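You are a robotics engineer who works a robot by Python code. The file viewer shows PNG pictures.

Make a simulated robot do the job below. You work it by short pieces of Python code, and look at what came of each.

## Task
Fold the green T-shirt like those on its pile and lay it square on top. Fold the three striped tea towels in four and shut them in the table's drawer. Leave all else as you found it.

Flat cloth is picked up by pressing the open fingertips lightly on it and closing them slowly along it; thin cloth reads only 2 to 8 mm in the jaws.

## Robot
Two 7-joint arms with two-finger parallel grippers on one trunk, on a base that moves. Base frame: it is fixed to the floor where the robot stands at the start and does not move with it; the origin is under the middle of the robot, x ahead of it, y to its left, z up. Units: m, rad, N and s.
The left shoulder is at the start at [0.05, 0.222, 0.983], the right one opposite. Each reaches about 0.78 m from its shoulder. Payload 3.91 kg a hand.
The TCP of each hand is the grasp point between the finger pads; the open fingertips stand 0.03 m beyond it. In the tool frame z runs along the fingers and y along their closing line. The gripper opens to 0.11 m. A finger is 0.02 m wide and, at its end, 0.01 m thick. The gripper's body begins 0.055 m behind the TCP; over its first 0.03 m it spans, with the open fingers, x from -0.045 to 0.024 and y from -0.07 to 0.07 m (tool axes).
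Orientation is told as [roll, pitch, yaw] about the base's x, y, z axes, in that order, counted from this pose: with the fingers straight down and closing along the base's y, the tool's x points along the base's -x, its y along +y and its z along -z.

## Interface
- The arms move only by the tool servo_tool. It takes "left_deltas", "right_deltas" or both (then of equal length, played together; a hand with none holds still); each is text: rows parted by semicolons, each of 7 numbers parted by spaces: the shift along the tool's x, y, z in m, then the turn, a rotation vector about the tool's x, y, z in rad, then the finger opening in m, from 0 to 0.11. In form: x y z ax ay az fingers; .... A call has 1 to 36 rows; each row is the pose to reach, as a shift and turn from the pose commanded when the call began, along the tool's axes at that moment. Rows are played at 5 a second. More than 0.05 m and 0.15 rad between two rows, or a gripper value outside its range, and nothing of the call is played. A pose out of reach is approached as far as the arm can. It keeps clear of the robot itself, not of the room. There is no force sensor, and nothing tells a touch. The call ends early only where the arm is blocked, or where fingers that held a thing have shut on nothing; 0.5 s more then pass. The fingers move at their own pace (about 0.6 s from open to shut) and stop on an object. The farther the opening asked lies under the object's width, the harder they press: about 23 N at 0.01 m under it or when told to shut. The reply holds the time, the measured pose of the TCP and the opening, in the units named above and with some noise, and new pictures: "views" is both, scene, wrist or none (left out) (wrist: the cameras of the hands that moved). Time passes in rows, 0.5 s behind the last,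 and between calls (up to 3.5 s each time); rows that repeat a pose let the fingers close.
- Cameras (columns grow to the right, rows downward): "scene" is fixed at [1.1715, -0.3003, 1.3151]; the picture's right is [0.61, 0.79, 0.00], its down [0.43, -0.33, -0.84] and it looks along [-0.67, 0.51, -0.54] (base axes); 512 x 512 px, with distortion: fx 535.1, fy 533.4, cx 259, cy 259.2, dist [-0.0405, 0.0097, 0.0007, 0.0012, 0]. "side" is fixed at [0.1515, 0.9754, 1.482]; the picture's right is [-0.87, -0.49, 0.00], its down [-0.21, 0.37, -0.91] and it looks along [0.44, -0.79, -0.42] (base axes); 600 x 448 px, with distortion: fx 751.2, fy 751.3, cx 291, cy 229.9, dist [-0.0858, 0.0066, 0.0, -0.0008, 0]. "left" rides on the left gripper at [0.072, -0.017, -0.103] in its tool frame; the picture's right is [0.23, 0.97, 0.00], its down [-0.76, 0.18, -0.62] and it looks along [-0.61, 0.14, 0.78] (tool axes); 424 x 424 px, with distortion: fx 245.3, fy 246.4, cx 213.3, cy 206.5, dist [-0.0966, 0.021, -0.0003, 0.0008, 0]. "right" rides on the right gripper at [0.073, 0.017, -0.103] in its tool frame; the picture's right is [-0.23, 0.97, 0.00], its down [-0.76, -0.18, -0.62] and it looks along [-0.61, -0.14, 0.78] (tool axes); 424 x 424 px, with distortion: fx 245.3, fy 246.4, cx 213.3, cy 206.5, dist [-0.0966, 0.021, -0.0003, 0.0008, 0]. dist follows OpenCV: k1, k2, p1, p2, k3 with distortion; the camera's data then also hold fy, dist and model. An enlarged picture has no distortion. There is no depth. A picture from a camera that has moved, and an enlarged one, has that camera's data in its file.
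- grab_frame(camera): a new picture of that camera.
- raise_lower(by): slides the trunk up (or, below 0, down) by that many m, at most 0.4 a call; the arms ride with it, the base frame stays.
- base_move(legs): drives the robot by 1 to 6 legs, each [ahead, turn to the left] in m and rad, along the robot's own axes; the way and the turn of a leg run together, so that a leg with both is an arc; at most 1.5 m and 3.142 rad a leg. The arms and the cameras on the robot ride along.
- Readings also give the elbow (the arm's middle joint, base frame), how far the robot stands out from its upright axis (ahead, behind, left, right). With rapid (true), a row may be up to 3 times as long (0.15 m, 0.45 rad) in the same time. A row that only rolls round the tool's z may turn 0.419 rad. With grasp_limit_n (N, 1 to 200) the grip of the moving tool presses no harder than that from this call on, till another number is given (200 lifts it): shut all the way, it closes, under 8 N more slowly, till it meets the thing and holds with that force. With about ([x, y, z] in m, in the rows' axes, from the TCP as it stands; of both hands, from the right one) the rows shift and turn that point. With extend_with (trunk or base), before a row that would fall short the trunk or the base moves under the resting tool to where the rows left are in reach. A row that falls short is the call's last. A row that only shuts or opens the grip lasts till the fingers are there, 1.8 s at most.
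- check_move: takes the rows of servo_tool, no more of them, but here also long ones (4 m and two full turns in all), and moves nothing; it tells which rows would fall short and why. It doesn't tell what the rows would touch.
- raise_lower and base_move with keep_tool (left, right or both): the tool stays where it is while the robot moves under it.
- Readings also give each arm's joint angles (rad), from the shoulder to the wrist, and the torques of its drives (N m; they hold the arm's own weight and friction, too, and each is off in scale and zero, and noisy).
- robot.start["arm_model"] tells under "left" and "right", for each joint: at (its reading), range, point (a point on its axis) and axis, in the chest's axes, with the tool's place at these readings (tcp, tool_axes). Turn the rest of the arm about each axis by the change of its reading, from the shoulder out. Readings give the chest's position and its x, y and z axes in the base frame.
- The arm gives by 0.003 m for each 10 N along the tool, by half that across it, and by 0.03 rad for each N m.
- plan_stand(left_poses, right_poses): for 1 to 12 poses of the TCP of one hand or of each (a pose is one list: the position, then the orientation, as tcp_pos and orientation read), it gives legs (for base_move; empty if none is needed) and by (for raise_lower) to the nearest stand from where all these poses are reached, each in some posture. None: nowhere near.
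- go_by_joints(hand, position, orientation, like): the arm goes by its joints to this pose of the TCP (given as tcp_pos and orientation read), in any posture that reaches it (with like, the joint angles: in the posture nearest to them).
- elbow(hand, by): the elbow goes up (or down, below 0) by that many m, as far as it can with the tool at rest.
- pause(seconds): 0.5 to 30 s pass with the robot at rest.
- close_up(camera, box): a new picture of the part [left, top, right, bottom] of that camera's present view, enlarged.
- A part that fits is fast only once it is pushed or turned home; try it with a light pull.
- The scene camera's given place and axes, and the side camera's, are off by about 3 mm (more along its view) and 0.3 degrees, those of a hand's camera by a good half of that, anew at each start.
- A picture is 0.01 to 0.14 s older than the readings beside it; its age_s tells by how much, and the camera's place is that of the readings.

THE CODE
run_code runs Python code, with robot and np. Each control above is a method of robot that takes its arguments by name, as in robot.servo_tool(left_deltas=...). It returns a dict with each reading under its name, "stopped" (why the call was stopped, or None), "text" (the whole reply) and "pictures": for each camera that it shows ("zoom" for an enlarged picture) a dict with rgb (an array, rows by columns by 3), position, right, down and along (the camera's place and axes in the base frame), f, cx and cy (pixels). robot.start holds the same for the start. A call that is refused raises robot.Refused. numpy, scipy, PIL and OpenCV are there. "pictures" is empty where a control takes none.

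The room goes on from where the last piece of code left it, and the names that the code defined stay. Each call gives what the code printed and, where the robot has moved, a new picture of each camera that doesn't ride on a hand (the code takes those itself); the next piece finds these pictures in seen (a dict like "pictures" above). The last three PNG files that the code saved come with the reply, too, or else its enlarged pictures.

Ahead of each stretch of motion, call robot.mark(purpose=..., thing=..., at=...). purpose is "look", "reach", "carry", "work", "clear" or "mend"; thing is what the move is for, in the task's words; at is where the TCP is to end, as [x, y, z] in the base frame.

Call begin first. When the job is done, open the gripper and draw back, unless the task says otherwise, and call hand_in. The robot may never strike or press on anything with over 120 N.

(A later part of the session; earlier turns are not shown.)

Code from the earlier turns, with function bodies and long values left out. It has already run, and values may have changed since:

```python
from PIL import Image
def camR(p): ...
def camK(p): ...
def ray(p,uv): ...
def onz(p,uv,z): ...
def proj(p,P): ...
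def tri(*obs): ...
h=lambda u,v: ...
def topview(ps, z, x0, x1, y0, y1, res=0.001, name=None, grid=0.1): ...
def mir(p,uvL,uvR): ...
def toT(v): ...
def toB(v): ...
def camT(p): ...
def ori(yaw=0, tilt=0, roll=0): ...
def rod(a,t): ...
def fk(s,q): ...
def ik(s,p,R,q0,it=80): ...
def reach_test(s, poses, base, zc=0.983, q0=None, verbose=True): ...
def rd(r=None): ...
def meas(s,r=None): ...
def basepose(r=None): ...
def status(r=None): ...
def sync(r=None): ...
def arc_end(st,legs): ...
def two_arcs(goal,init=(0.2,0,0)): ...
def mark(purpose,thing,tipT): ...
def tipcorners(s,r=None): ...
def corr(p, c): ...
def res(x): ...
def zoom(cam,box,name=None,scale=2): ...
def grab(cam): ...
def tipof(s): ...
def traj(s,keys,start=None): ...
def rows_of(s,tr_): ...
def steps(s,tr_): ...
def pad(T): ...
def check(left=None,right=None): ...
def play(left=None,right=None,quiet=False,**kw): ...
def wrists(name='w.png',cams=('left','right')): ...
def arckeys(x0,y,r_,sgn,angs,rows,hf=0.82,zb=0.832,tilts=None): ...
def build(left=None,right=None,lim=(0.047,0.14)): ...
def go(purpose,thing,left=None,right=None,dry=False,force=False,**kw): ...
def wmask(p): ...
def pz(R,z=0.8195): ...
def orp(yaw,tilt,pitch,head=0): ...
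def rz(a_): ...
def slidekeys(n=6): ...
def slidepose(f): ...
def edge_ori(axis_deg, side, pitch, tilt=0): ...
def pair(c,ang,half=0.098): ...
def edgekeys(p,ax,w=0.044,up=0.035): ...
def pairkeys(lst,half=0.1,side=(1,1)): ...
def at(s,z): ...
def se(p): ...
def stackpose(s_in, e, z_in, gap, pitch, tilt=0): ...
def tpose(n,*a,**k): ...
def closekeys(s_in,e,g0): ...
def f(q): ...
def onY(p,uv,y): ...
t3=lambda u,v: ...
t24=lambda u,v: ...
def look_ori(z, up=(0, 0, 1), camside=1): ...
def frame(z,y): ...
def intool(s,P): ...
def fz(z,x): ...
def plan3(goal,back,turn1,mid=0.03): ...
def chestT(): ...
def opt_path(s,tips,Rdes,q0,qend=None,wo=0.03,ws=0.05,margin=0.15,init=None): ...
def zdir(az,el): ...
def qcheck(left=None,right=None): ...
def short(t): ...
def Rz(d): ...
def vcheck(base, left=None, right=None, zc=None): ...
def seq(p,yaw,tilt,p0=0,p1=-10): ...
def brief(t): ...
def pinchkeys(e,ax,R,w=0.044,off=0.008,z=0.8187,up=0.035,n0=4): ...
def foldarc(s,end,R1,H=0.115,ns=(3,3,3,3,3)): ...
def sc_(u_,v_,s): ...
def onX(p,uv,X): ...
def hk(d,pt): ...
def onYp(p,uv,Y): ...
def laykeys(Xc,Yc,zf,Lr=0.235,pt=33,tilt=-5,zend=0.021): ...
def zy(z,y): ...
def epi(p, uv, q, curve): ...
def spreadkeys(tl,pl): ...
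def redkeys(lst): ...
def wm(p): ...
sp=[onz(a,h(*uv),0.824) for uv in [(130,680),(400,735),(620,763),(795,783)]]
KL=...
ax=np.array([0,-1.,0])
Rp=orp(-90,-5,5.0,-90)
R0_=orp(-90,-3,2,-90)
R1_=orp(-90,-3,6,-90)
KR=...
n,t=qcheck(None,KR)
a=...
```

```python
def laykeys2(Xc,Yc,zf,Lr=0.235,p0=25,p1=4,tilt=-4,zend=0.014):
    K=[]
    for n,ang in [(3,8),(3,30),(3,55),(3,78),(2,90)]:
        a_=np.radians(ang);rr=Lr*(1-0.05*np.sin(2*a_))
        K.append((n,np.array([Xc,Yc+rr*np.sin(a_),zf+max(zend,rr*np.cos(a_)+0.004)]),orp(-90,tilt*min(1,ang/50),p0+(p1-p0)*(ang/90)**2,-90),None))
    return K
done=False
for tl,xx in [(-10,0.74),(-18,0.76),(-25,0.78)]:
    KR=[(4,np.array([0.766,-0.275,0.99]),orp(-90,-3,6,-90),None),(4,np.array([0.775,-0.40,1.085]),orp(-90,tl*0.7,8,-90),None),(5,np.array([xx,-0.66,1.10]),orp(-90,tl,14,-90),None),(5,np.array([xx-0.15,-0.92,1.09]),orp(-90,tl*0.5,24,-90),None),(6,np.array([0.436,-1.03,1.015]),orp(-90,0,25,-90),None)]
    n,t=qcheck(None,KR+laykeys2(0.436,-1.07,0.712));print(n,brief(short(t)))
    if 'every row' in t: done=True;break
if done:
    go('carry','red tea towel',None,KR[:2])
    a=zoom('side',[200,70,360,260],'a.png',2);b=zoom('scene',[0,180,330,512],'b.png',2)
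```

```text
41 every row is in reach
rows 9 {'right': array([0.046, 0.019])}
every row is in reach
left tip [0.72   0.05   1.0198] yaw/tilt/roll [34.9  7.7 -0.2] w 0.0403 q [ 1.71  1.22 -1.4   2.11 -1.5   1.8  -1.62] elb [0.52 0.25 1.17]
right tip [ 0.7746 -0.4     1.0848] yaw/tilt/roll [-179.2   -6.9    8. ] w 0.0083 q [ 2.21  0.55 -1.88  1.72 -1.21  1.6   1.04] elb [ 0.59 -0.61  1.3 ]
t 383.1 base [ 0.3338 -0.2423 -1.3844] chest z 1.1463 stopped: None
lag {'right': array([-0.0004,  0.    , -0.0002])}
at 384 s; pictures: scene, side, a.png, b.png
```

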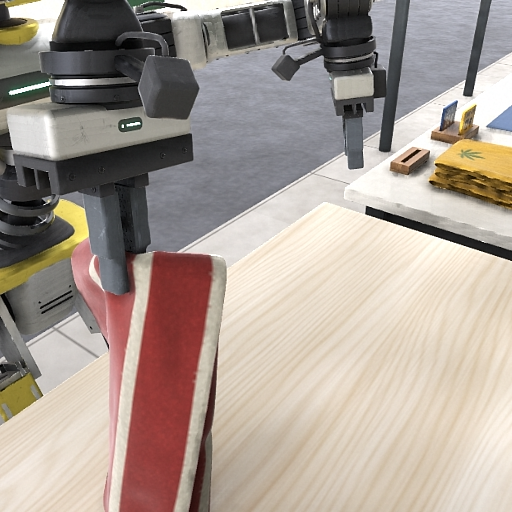

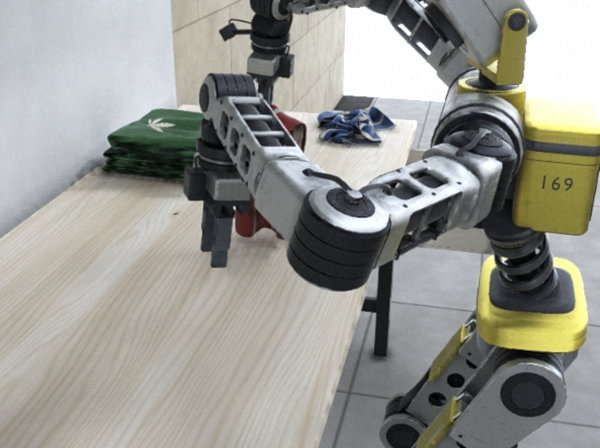

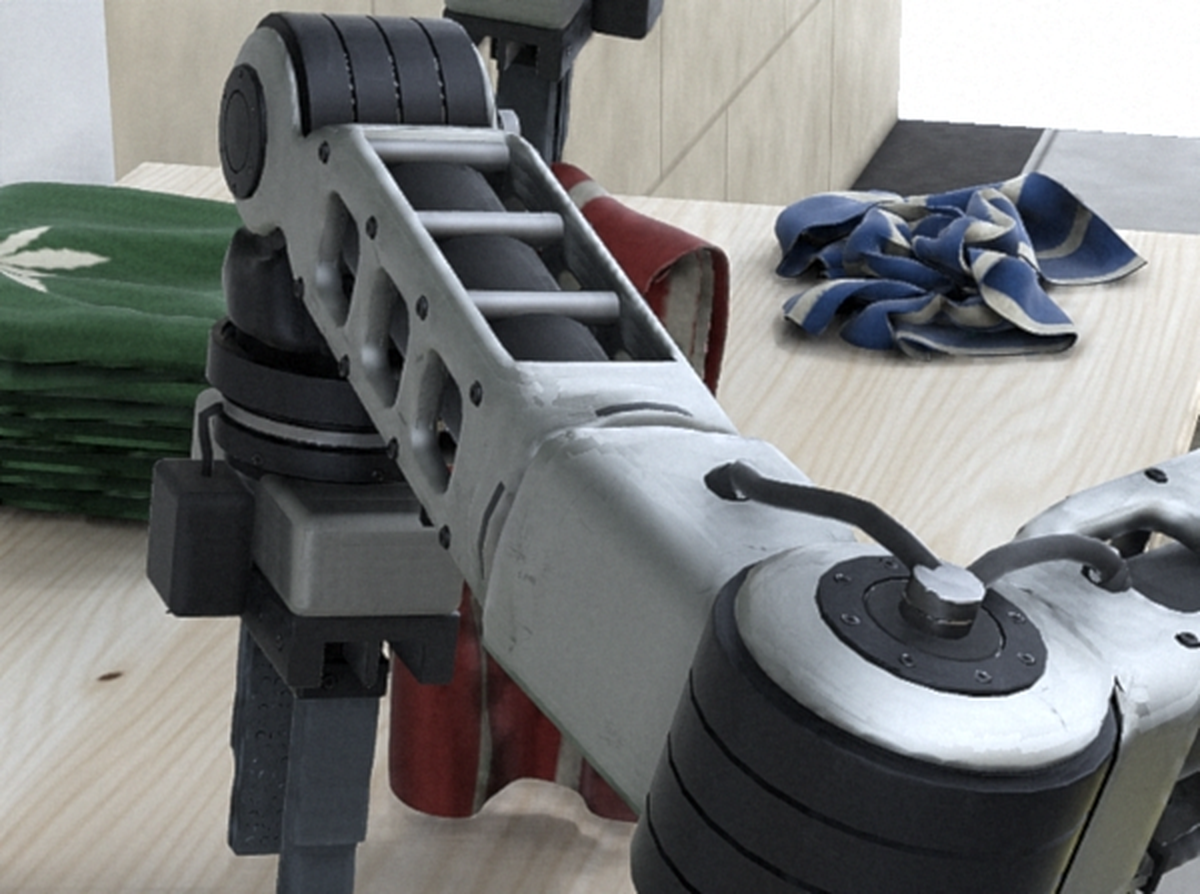

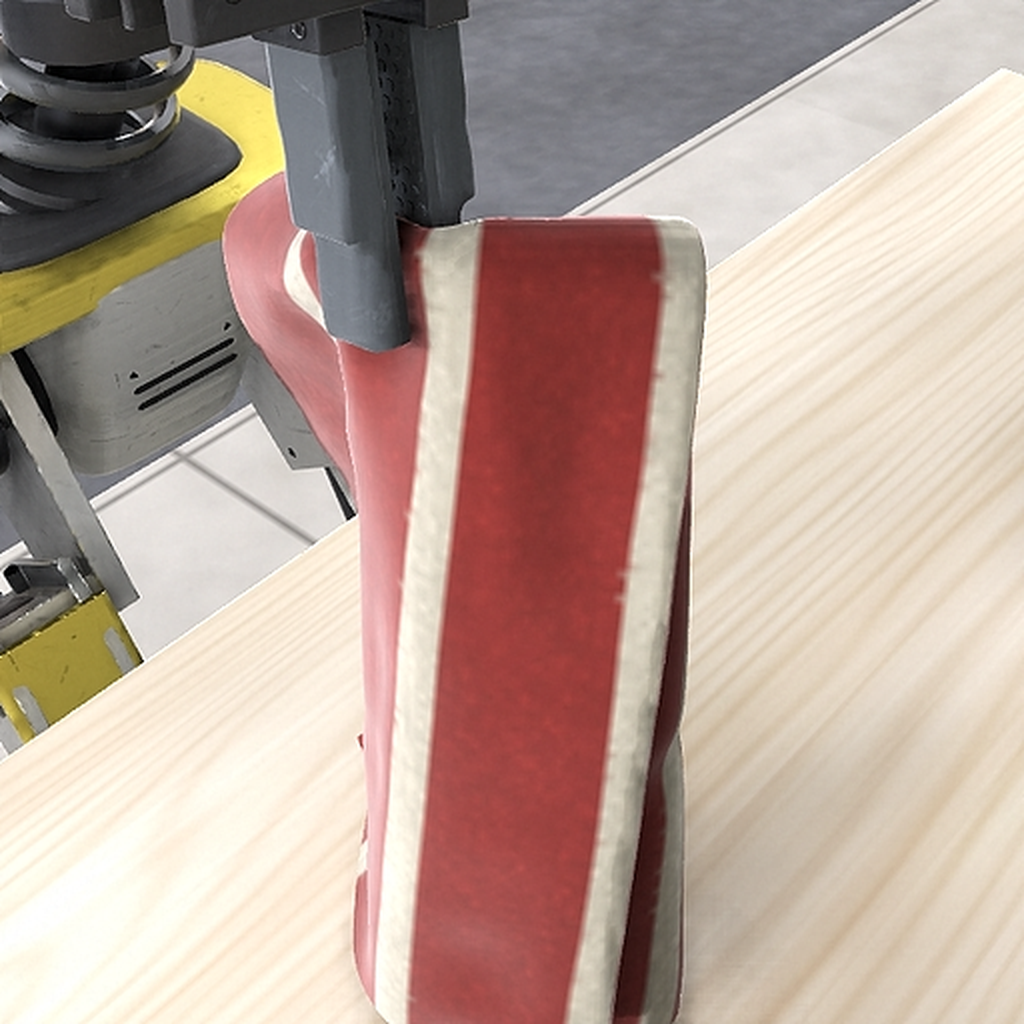

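```python
print([np.round(onYp(a,h(*uv),-0.385),3) for uv in [(395,790),(440,817),(530,778),(620,818)]])
go('carry','red tea towel',None,KR[2:])
a=zoom('side',[380,60,500,230],'a.png',1.5);p1=grab('right');Image.fromarray(p1['rgb'][:300]).resize((1272,900),Image.LANCZOS).save('w.png')
```

```text
[array([ 0.833, -0.385,  0.834]), array([ 0.813, -0.385,  0.823]), array([ 0.773, -0.385,  0.846]), array([ 0.734, -0.385,  0.832])]
rows 21 {'right': array([0.047, 0.03 ])}
every row is in reach
left tip [0.72   0.0498 1.0199] yaw/tilt/roll [34.9  7.7 -0.2] w 0.0403 q [ 1.71  1.22 -1.4   2.11 -1.51  1.8  -1.62] elb [0.52 0.25 1.17]
right tip [ 0.4365 -1.0307  1.015 ] yaw/tilt/roll [180.   -0.1  25.1] w 0.0081 q [ 2.1   2.04 -1.49  1.36 -2.25  1.71 -0.9 ] elb [ 0.27 -0.74  1.09]
t 391.6 base [ 0.3338 -0.2423 -1.3844] chest z 1.1465 stopped: None
lag {'right': array([ 0.0004, -0.0006,  0.    ])}
at 393 s; pictures: scene, side, a.png, w.png
```

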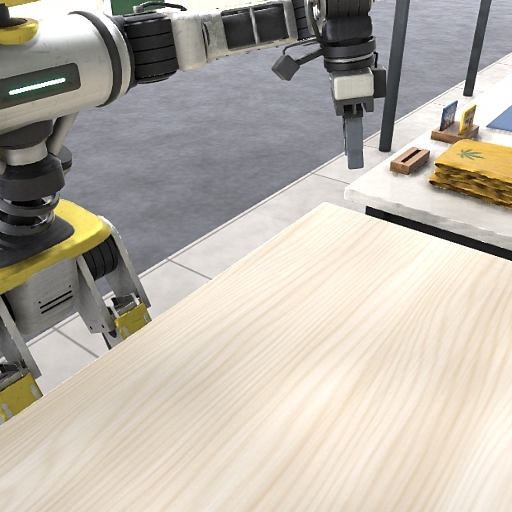

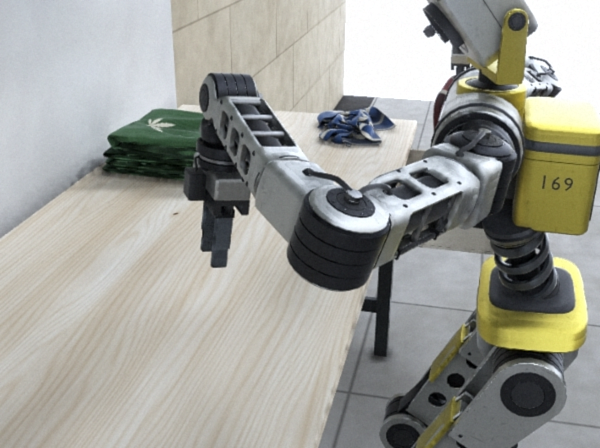

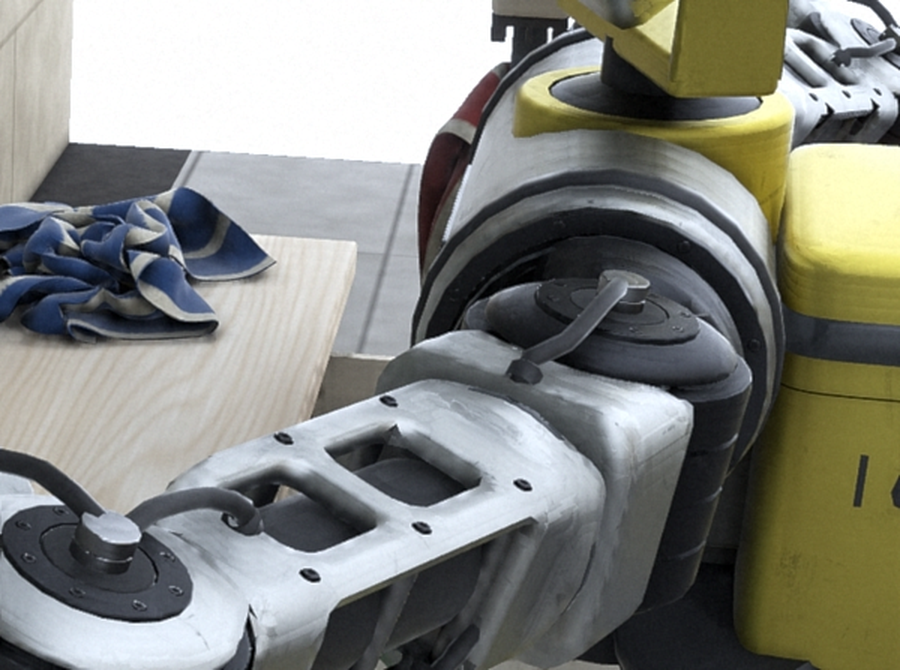

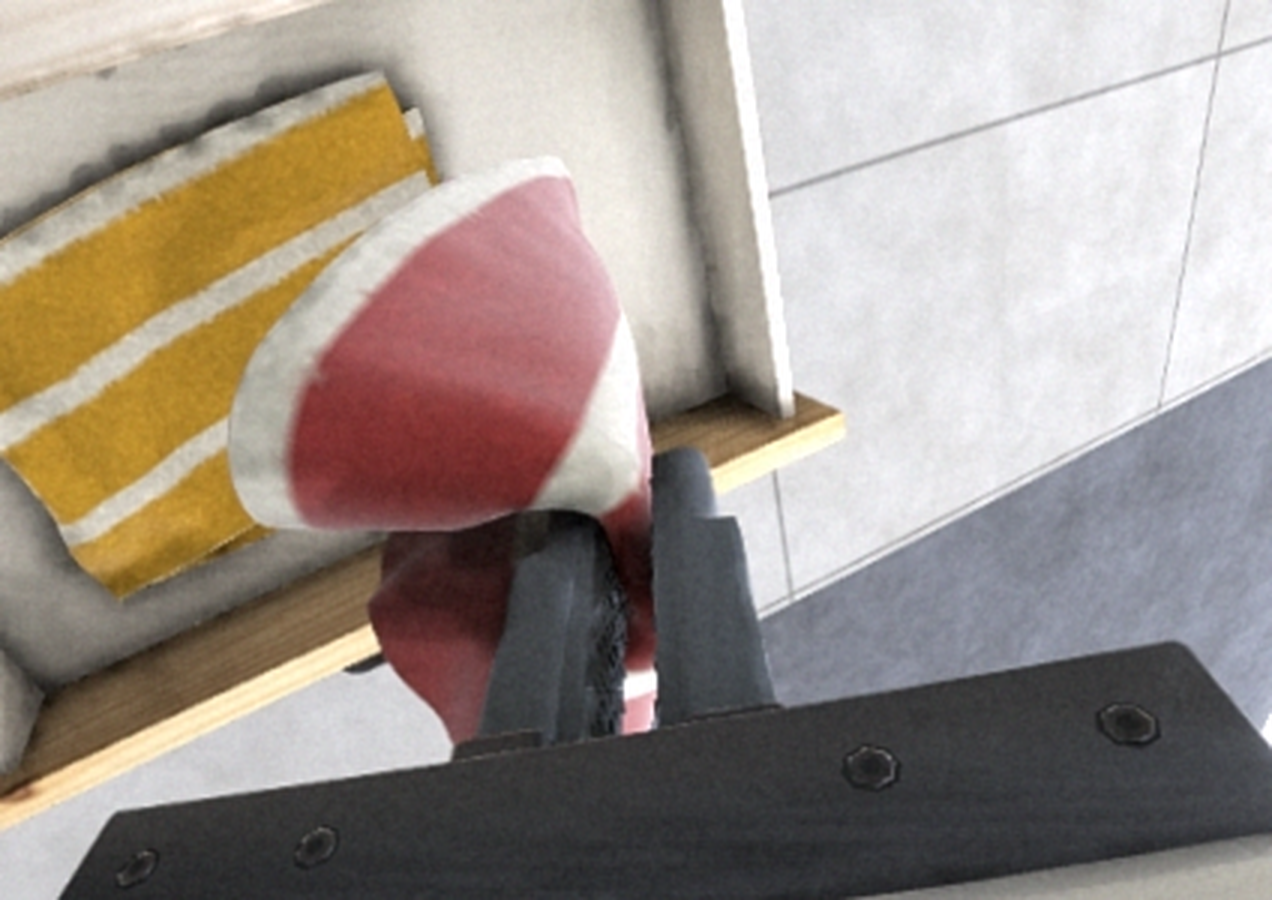

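```python
KR=[]
for n,dy,dz,pt,tl in [(3,0.035,0.252,22,0),(3,0.11,0.195,16,-2),(3,0.18,0.125,10,-4),(3,0.228,0.055,4,-4),(3,0.245,0.016,0,-4)]:
    KR.append((n,np.array([0.436,-1.085+dy,0.709+dz]),orp(-90,tl,pt,-90),None))
n,t=qcheck(None,KR);print(n,brief(short(t)))
if 'every row' in t:
    go('carry','red tea towel',None,KR)
    a=zoom('side',[370,150,490,260],'a.png',1.5);p1=grab('right');Image.fromarray(p1['rgb'][:300]).resize((1272,900),Image.LANCZOS).save('w.png')
```

```text
15 every row is in reach
rows 15 {'right': array([0.035, 0.038])}
every row is in reach
left tip [0.72   0.0497 1.0199] yaw/tilt/roll [34.9  7.7 -0.2] w 0.0403 q [ 1.71  1.22 -1.4   2.11 -1.5   1.8  -1.62] elb [0.52 0.25 1.17]
right tip [ 0.4361 -0.8409  0.7255] yaw/tilt/roll [180.   -4.1  -0.1] w 0.0081 q [ 2.03  2.34 -2.29  1.64 -1.89  1.17 -0.57] elb [ 0.2  -0.68  1.05]
t 399.0 base [ 0.3338 -0.2423 -1.3844] chest z 1.1462 stopped: None
lag {'right': array([ 0.0001, -0.001 ,  0.0005])}
at 399 s; pictures: scene, side, a.png, w.png
```

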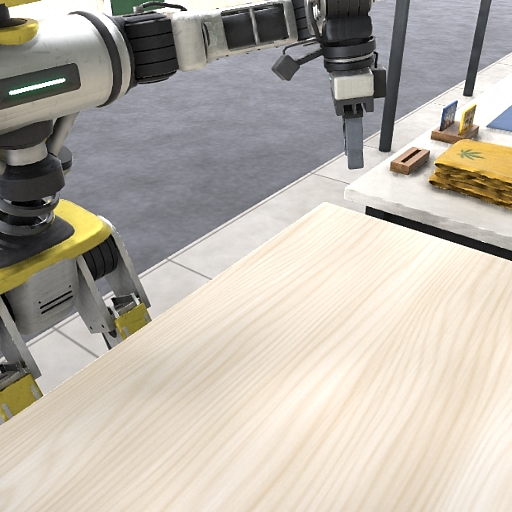

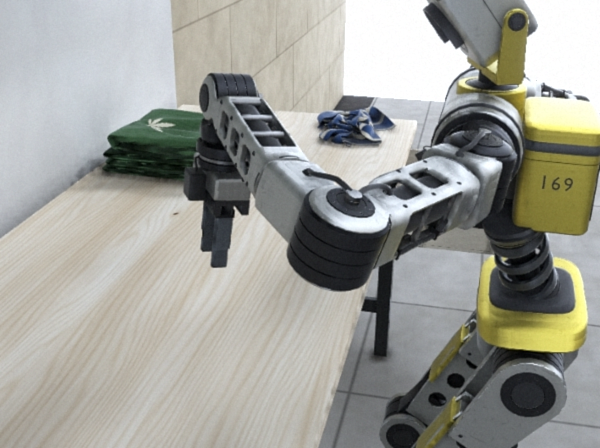

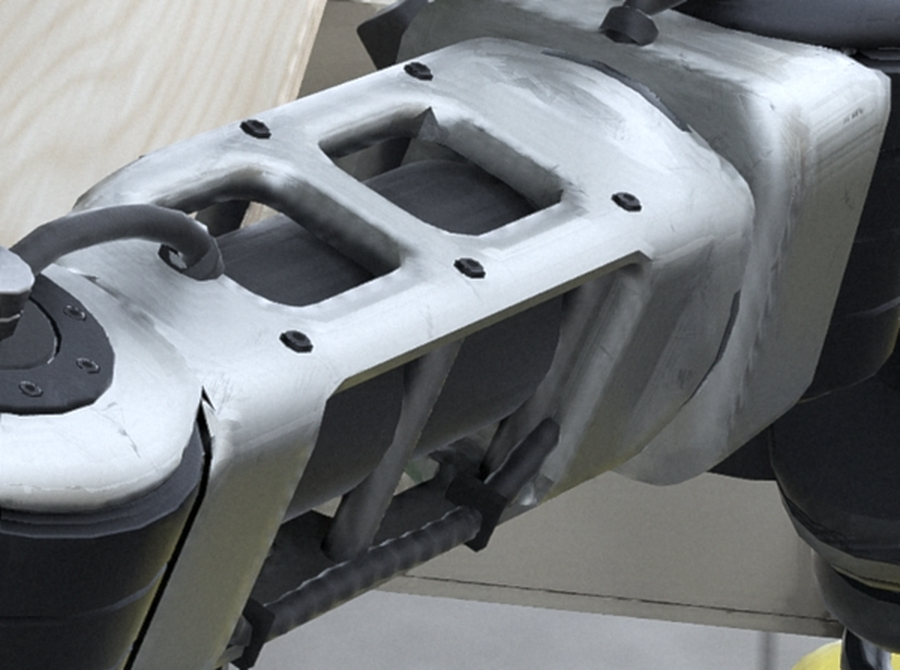

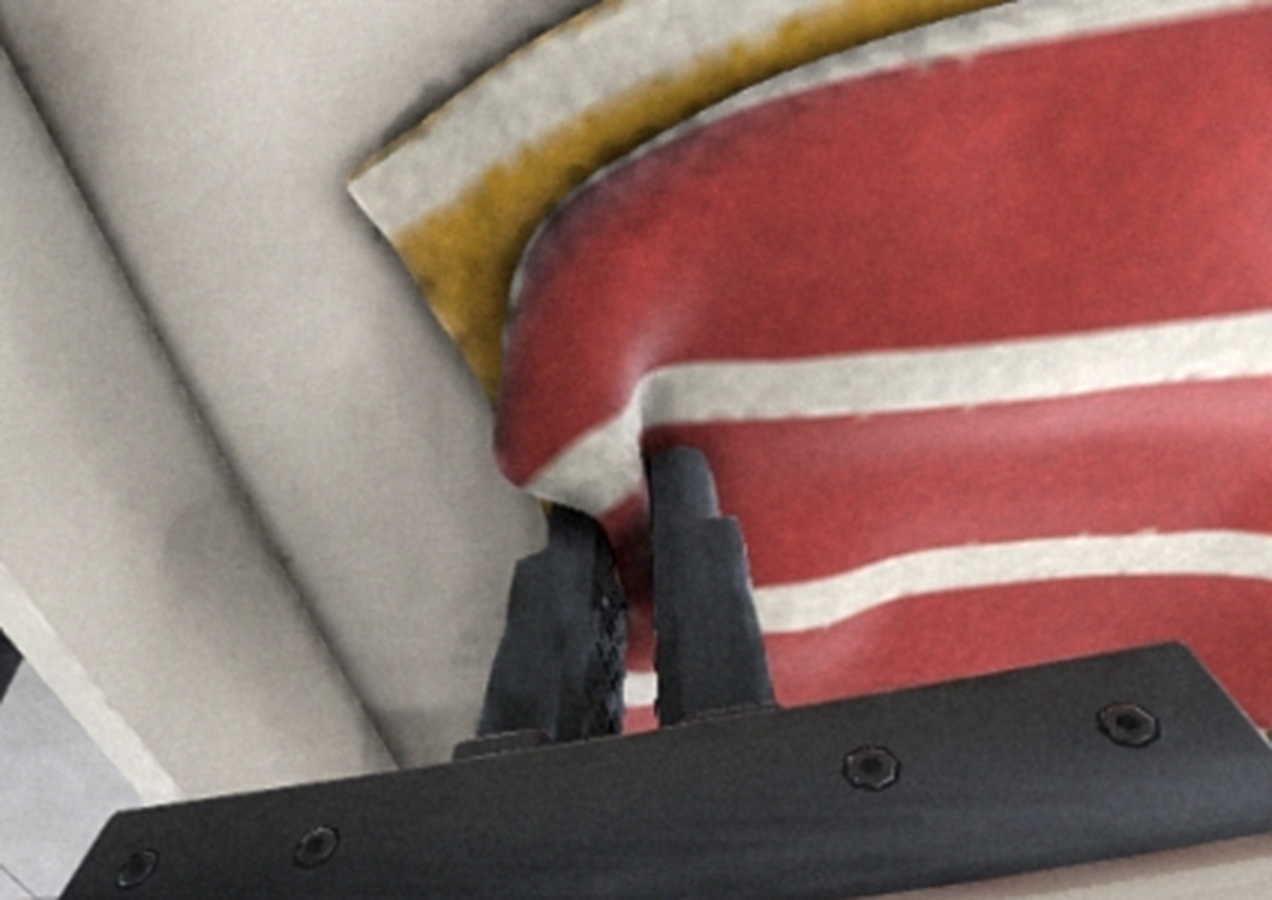

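```python
KR=[(5,np.array([0.436,-0.855,0.775]),orp(-90,-4,-24,-90),None)]
n,t=qcheck(None,KR);print(n,brief(short(t)))
if 'every row' in t:
    go('mend','red tea towel',None,KR)
    p1=grab('right');Image.fromarray(p1['rgb'][:300]).resize((1272,900),Image.LANCZOS).save('w.png')
```

```text
5 every row is in reach
rows 5 {'right': array([0.016, 0.104])}
every row is in reach
left tip [0.72   0.0498 1.0199] yaw/tilt/roll [34.9  7.7 -0.2] w 0.0403 q [ 1.71  1.22 -1.4   2.11 -1.51  1.8  -1.62] elb [0.52 0.25 1.17]
right tip [ 0.4364 -0.856   0.7752] yaw/tilt/roll [178.2  -3.6 -23.8] w 0.0065 q [ 2.14  2.13 -2.25  1.17 -1.45  1.57 -0.89] elb [ 0.26 -0.72  1.06]
t 400.5 base [ 0.3338 -0.2423 -1.3844] chest z 1.147 stopped: None
lag {'right': array([ 0.0004, -0.0008,  0.0003])}
at 401 s; pictures: scene, side, w.png
```

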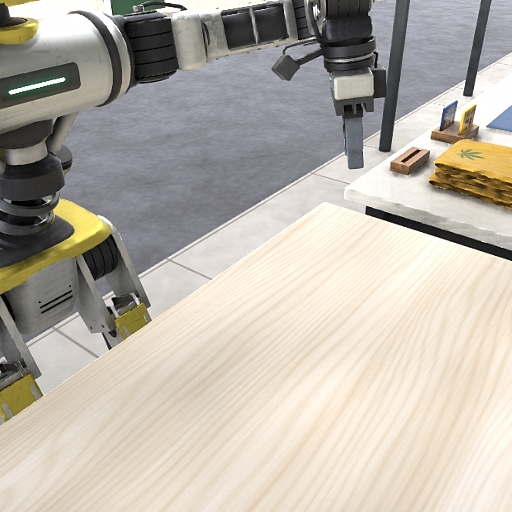

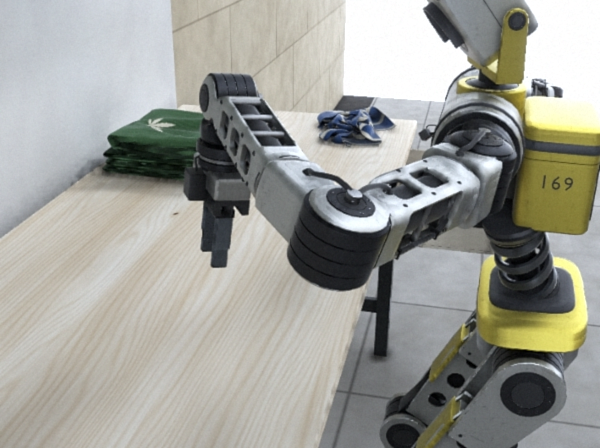

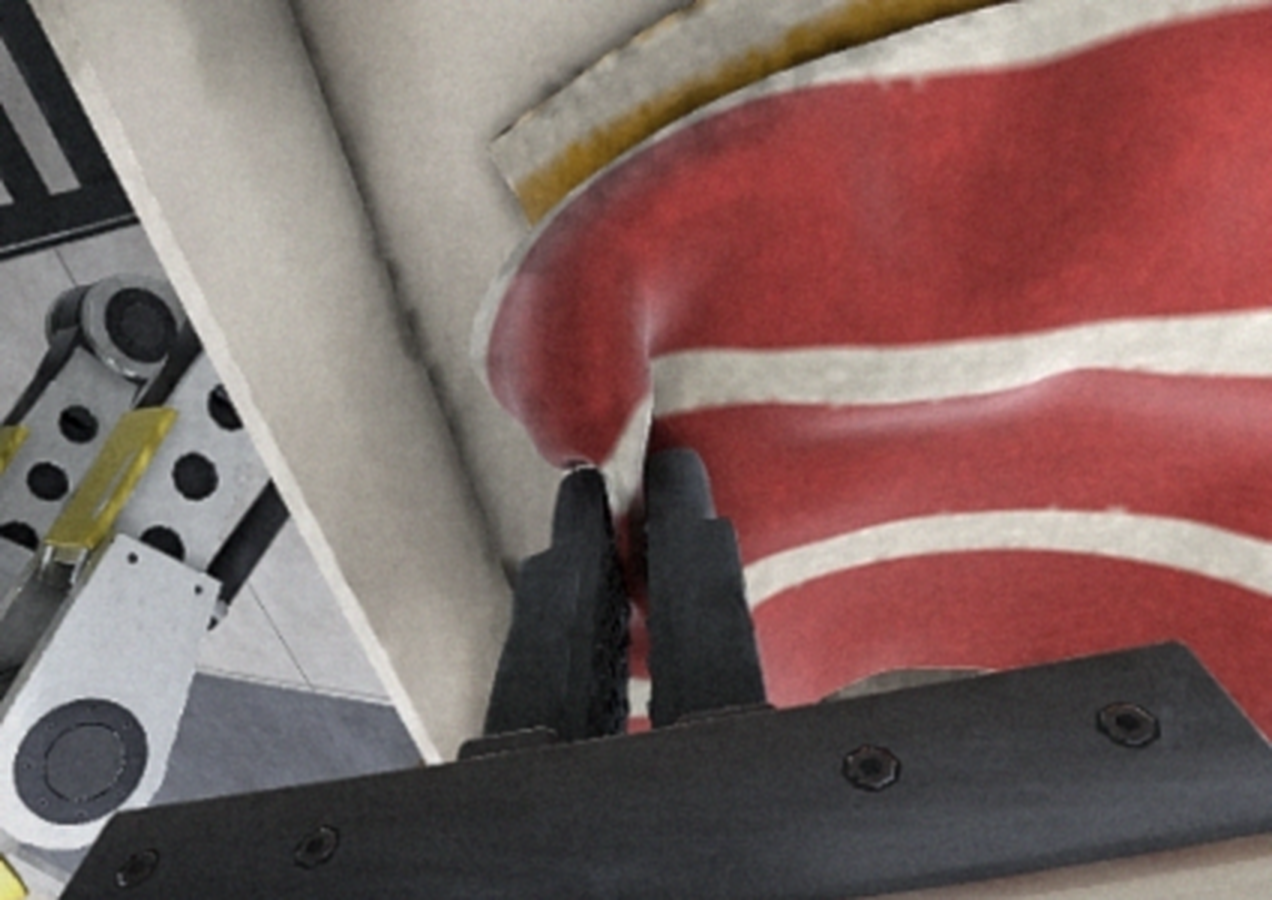

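```python
KR=[(4,np.array([0.436,-0.93,0.90]),orp(-90,-2,-5,-90),None),(4,np.array([0.436,-0.99,1.03]),orp(-100,0,14,-90),None),(7,np.array([0.436,-1.02,1.05]),orp(-180,0,18,-90),None),(8,np.array([0.436,-1.04,1.02]),orp(-270,0,20,-90),None)]
def laykeys3(Xc,Yc,z0,yaw=-270):
    return [(n,np.array([Xc,Yc+dy,z0+dz]),orp(yaw,0,pt,-90),None) for n,dy,dz,pt in [(3,0.035,0.252,20),(3,0.11,0.2,20),(3,0.18,0.13,20),(3,0.228,0.058,20),(3,0.243,0.018,20)]]
n,t=qcheck(None,KR+laykeys3(0.436,-1.085,0.709));print(n,brief(short(t)))
if 'every row' in t:
    go('mend','red tea towel',None,KR)
    a=zoom('side',[380,60,500,230],'a.png',1.5);p1=grab('right');Image.fromarray(p1['rgb'][:300]).resize((1272,900),Image.LANCZOS).save('w.png')
```

```text
49 every row is in reach
rows 34 {'right': array([0.044, 0.131])}
every row is in reach
left tip [0.72   0.0498 1.0199] yaw/tilt/roll [34.9  7.7 -0.2] w 0.0403 q [ 1.71  1.22 -1.4   2.11 -1.51  1.8  -1.62] elb [0.52 0.25 1.17]
right tip [ 0.4367 -1.0405  1.0198] yaw/tilt/roll [ -0.2   0.1 -20. ] w 0.0044 q [ 1.89  1.96 -1.38  1.18 -2.11  1.69  2.21] elb [ 0.28 -0.75  1.12]
t 407.9 base [ 0.3338 -0.2423 -1.3844] chest z 1.1468 stopped: None
lag {'right': array([ 0.0007, -0.0005, -0.0002])}
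at 409 s; pictures: scene, side, a.png, w.png
```

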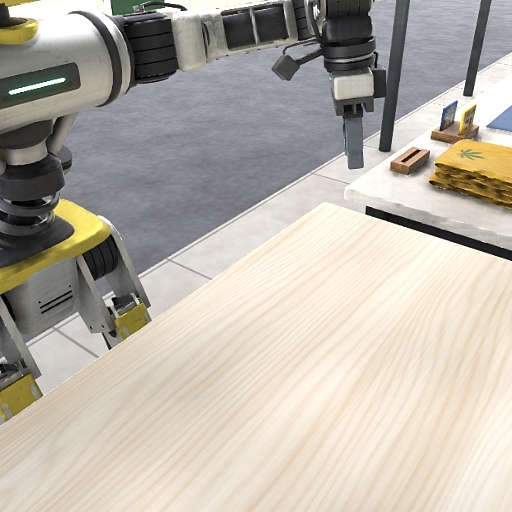

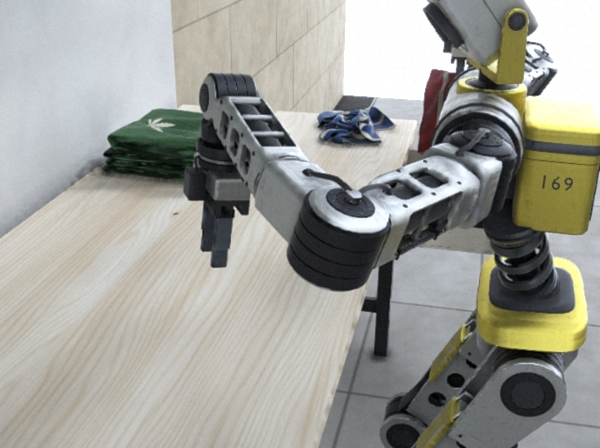

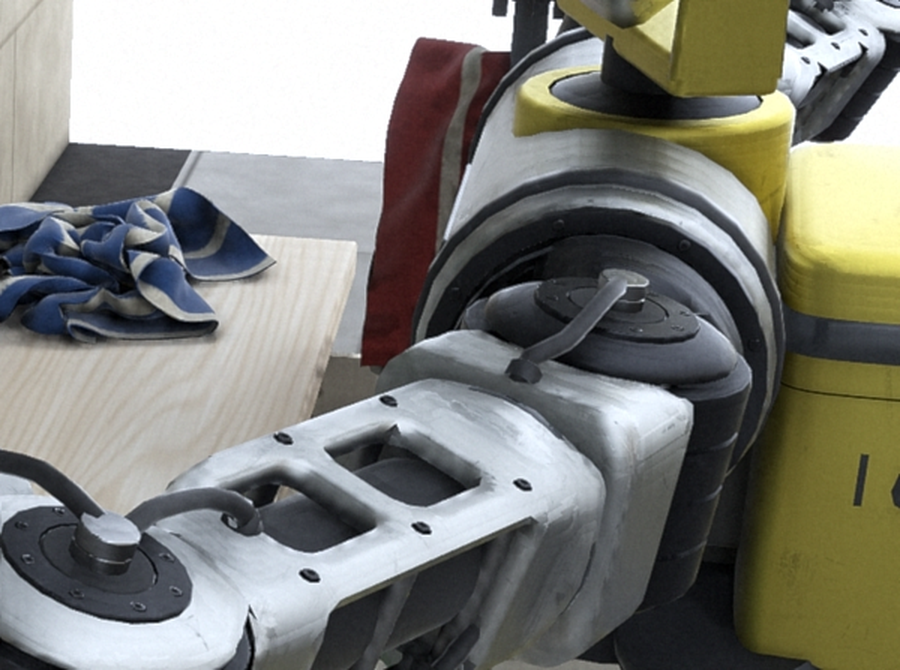

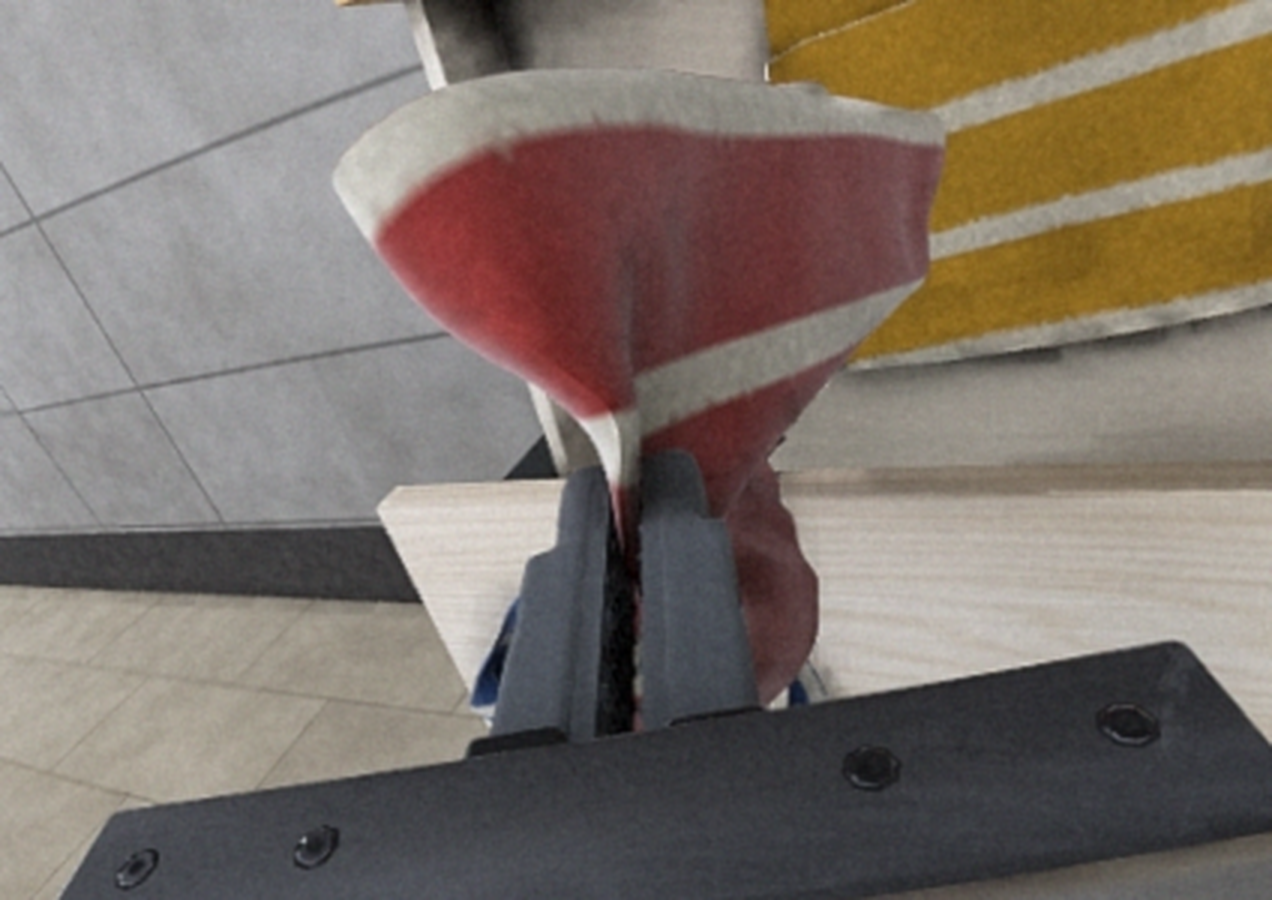

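```python
print(onYp(a,sc_(363,365,1.5),-1.04),onYp(a,sc_(418,40,1.5),-1.03))
KR=laykeys3(0.432,-1.08,0.709)
n,t=qcheck(None,KR);print(n,brief(short(t)))
if 'every row' in t:
    go('carry','red tea towel',None,KR)
    p1=grab('right');Image.fromarray(p1['rgb'][:300]).resize((1272,900),Image.LANCZOS).save('w.png')
```

```text
[ 0.5286 -1.04    0.8192] [ 0.508  -1.03    1.0468]
15 every row is in reach
rows 15 {'right': array([0.035, 0.   ])}
every row is in reach
left tip [0.7199 0.0499 1.0198] yaw/tilt/roll [34.9  7.7 -0.2] w 0.0403 q [ 1.71  1.22 -1.4   2.11 -1.51  1.8  -1.62] elb [0.52 0.25 1.17]
right tip [ 0.4324 -0.8376  0.7267] yaw/tilt/roll [  0.   -0.  -20.1] w 0.0044 q [ 2.05  2.46 -2.39  1.92 -2.48  1.17  2.94] elb [ 0.18 -0.66  1.03]
t 412.7 base [ 0.3338 -0.2423 -1.3844] chest z 1.1466 stopped: None
lag {'right': array([ 0.0004, -0.0005, -0.0003])}
at 413 s; pictures: scene, side, w.png
```

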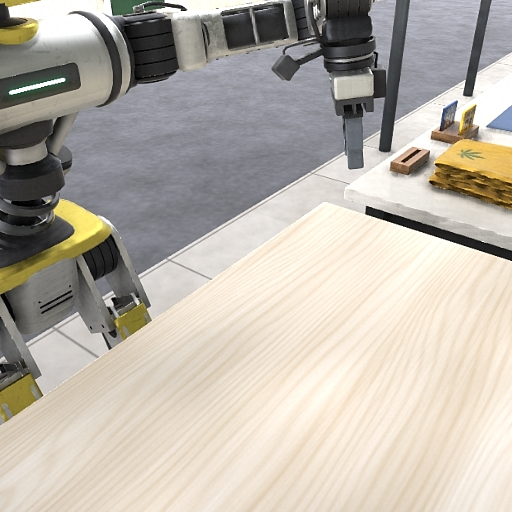

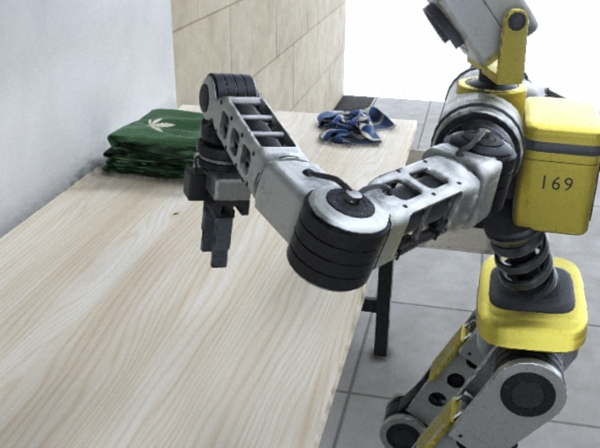

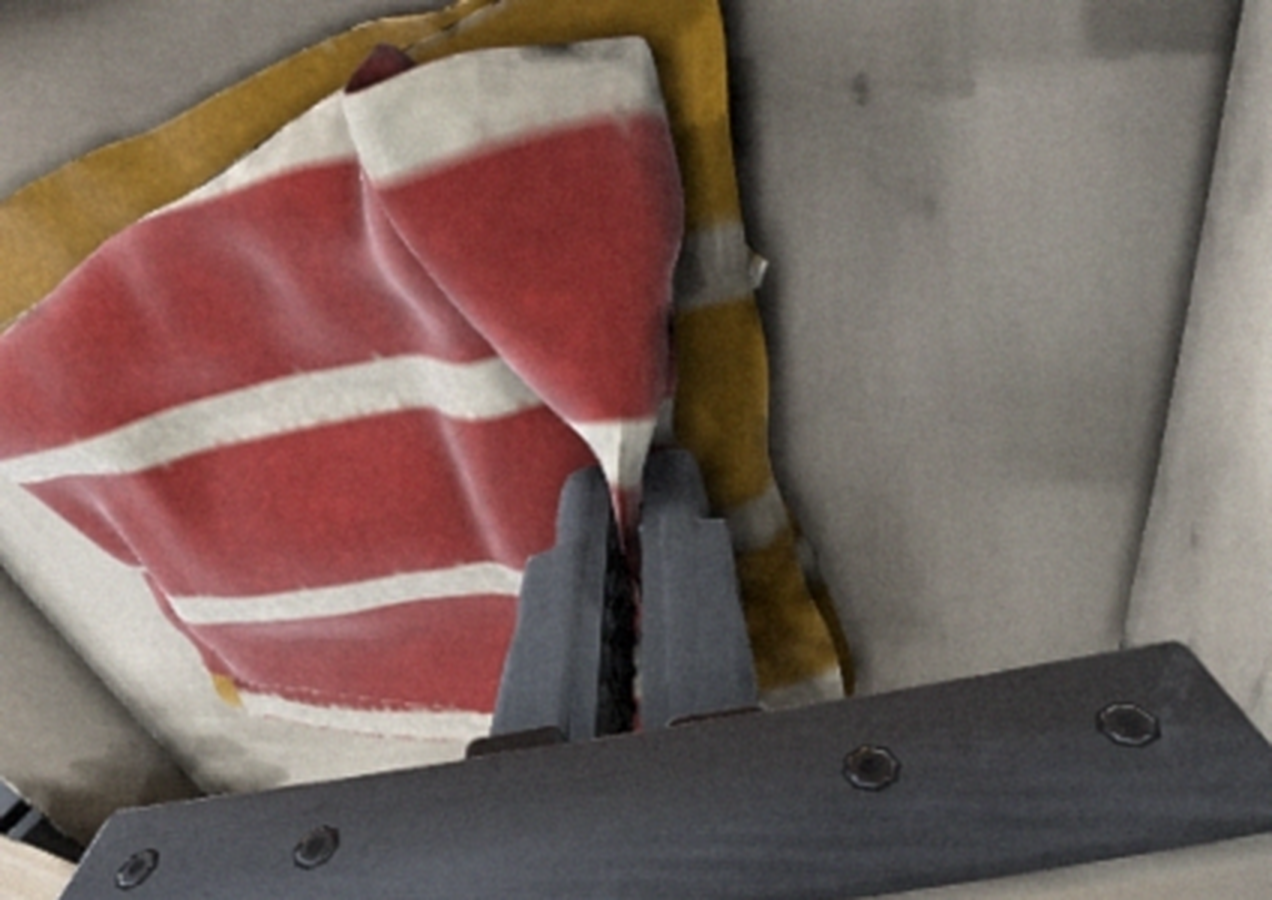

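```python
t0=tipof('right')
KR=[(2,t0+[0,0.0,0.0],orp(-270,0,14,-90),0.036),(2,t0+[0,0.012,-0.002],orp(-270,0,8,-90),0.03),(5,t0+[0,0.058,-0.003],orp(-270,0,0,-90),0.022),(3,t0+[0,0.055,0.06],None,0.024),(4,np.array([0.425,-0.84,0.88]),orp(-265,0,6,-90),0.024)]
n,t=qcheck(None,KR);print(n,brief(short(t)))
if 'every row' in t:
    go('clear','red tea towel',None,KR)
    p1=grab('right');Image.fromarray(p1['rgb'][:300]).resize((1272,900),Image.LANCZOS).save('w.png')
```

```text
16 every row is in reach
rows 16 {'right': array([0.036, 0.059])}
every row is in reach
left tip [0.7199 0.0499 1.0199] yaw/tilt/roll [34.9  7.7 -0.2] w 0.0403 q [ 1.71  1.22 -1.4   2.11 -1.51  1.8  -1.62] elb [0.52 0.25 1.17]
right tip [ 0.4253 -0.8405  0.8803] yaw/tilt/roll [ 5.3 -0.6 -6.1] w 0.0229 q [ 1.81  2.4  -1.78  1.97 -1.84  1.55  2.61] elb [ 0.17 -0.68  1.1 ]
t 416.4 base [ 0.3338 -0.2423 -1.3844] chest z 1.1464 stopped: None
lag {'right': array([ 0.0004, -0.0004,  0.0003])}
at 416 s; pictures: scene, side, w.png
```

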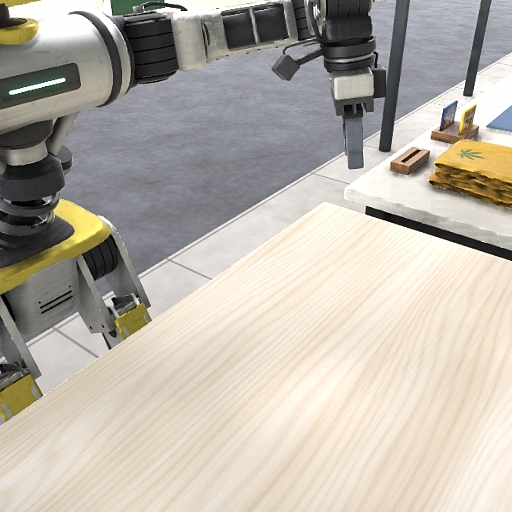

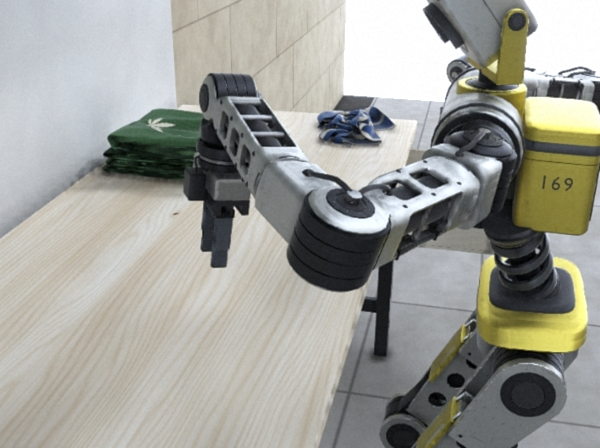

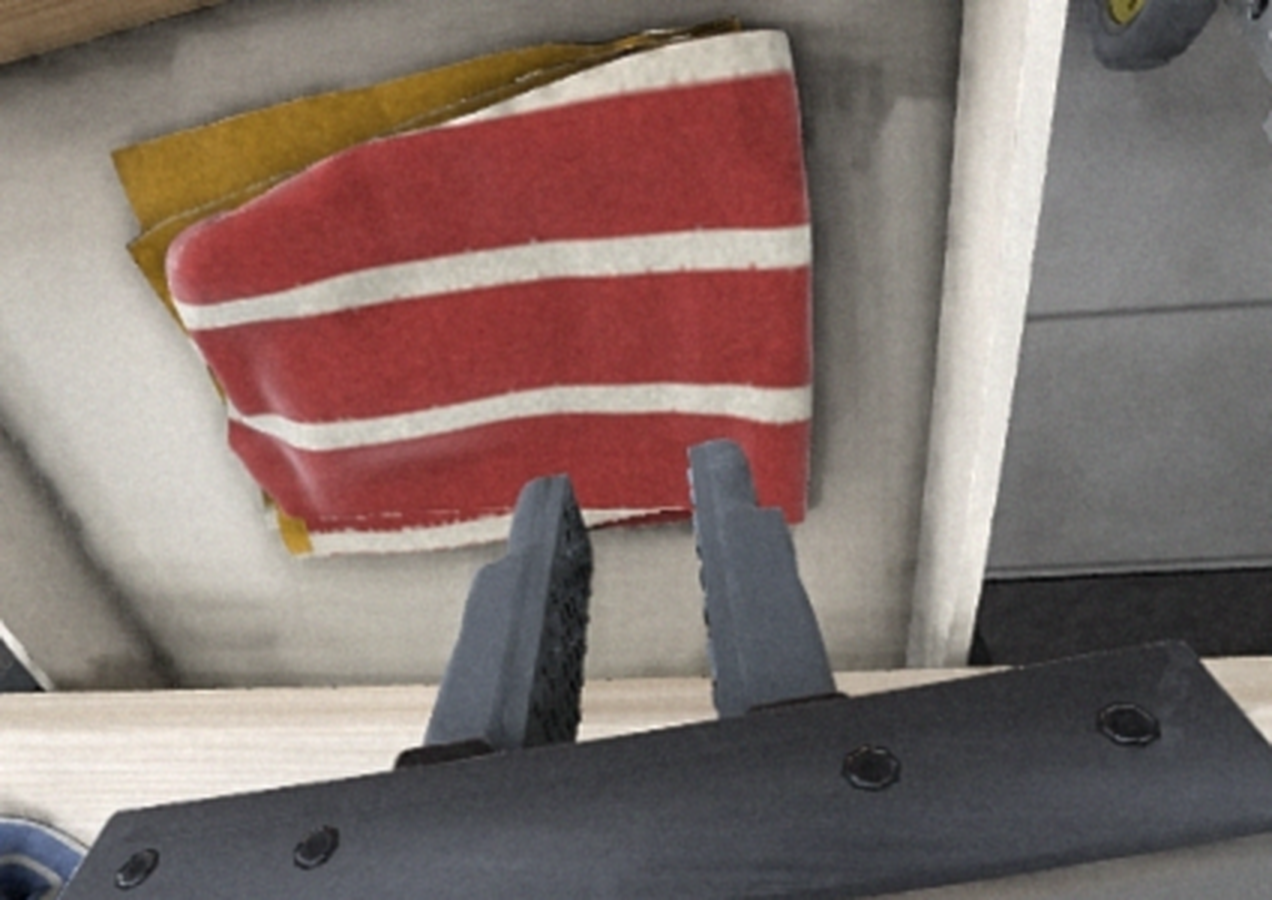

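```python
wm(p1);topview([p1],0.72,0.28,0.60,-1.22,-0.72,0.0005,'b.png',0.05)
z2=zoom('right',[30,40,180,190],'a.png',2.6);pR=p1
```

```text
at 416 s; pictures: b.png, a.png
```

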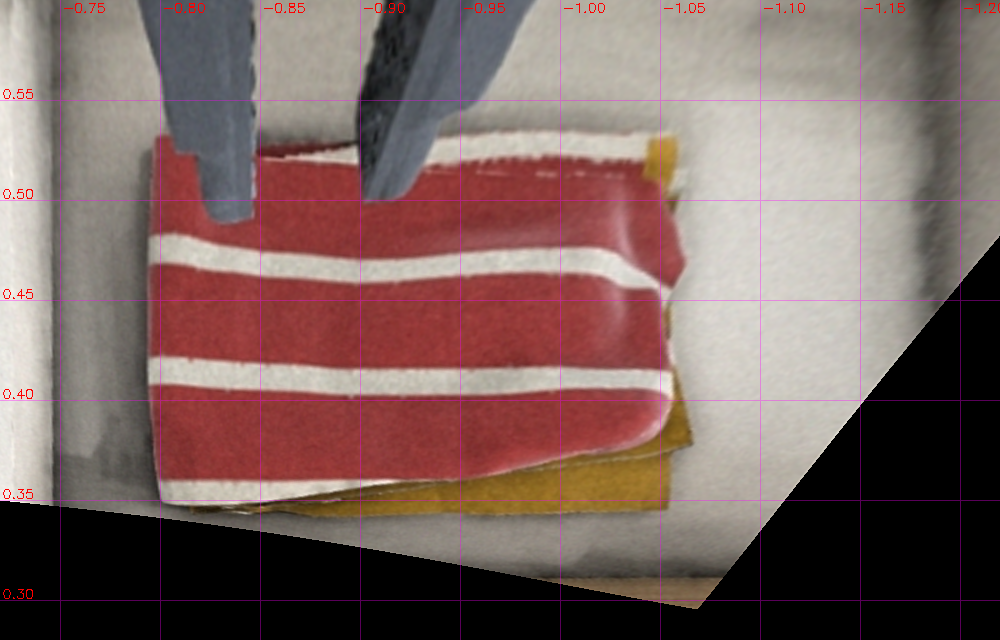

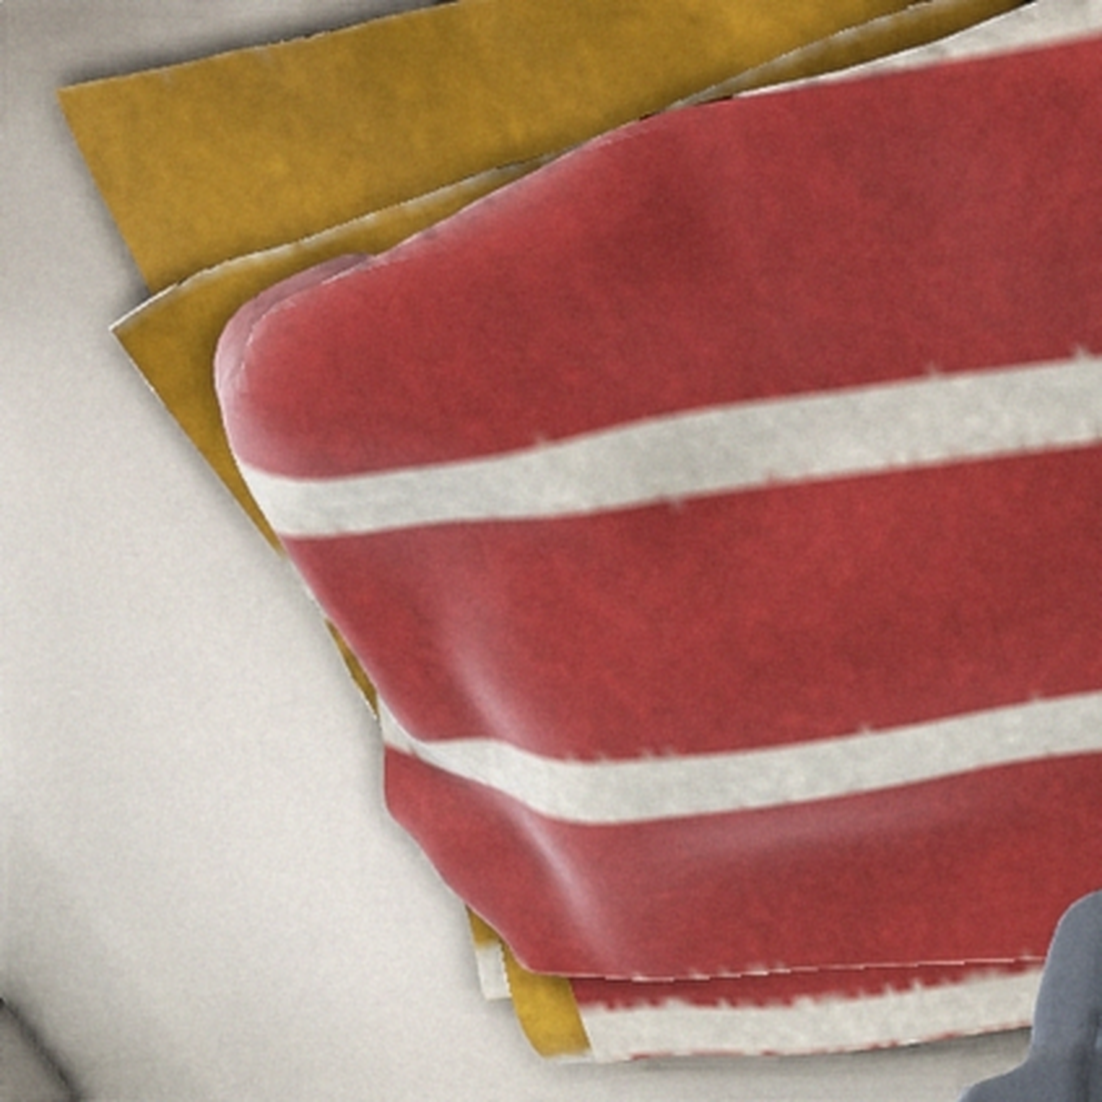

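```python
status()
ps=grab('side'); pc=grab('scene')
from PIL import Image
Image.fromarray(ps['rgb']).resize((1200,896)).save('side.png')
Image.fromarray(pc['rgb']).resize((1024,1024)).save('scene.png')
wrists()
import inspect
```

```text
left tip [0.7199 0.0499 1.0199] yaw/tilt/roll [34.9  7.7 -0.2] w 0.0403 q [ 1.71  1.22 -1.4   2.11 -1.51  1.8  -1.62] elb [0.52 0.25 1.17]
right tip [ 0.4253 -0.8405  0.8803] yaw/tilt/roll [ 5.3 -0.6 -6.1] w 0.0229 q [ 1.81  2.4  -1.78  1.97 -1.84  1.55  2.61] elb [ 0.17 -0.68  1.1 ]
t 416.4 base [ 0.3338 -0.2423 -1.3844] chest z 1.1464 stopped: None
at 416 s; pictures: side.png, scene.png, w.png
```

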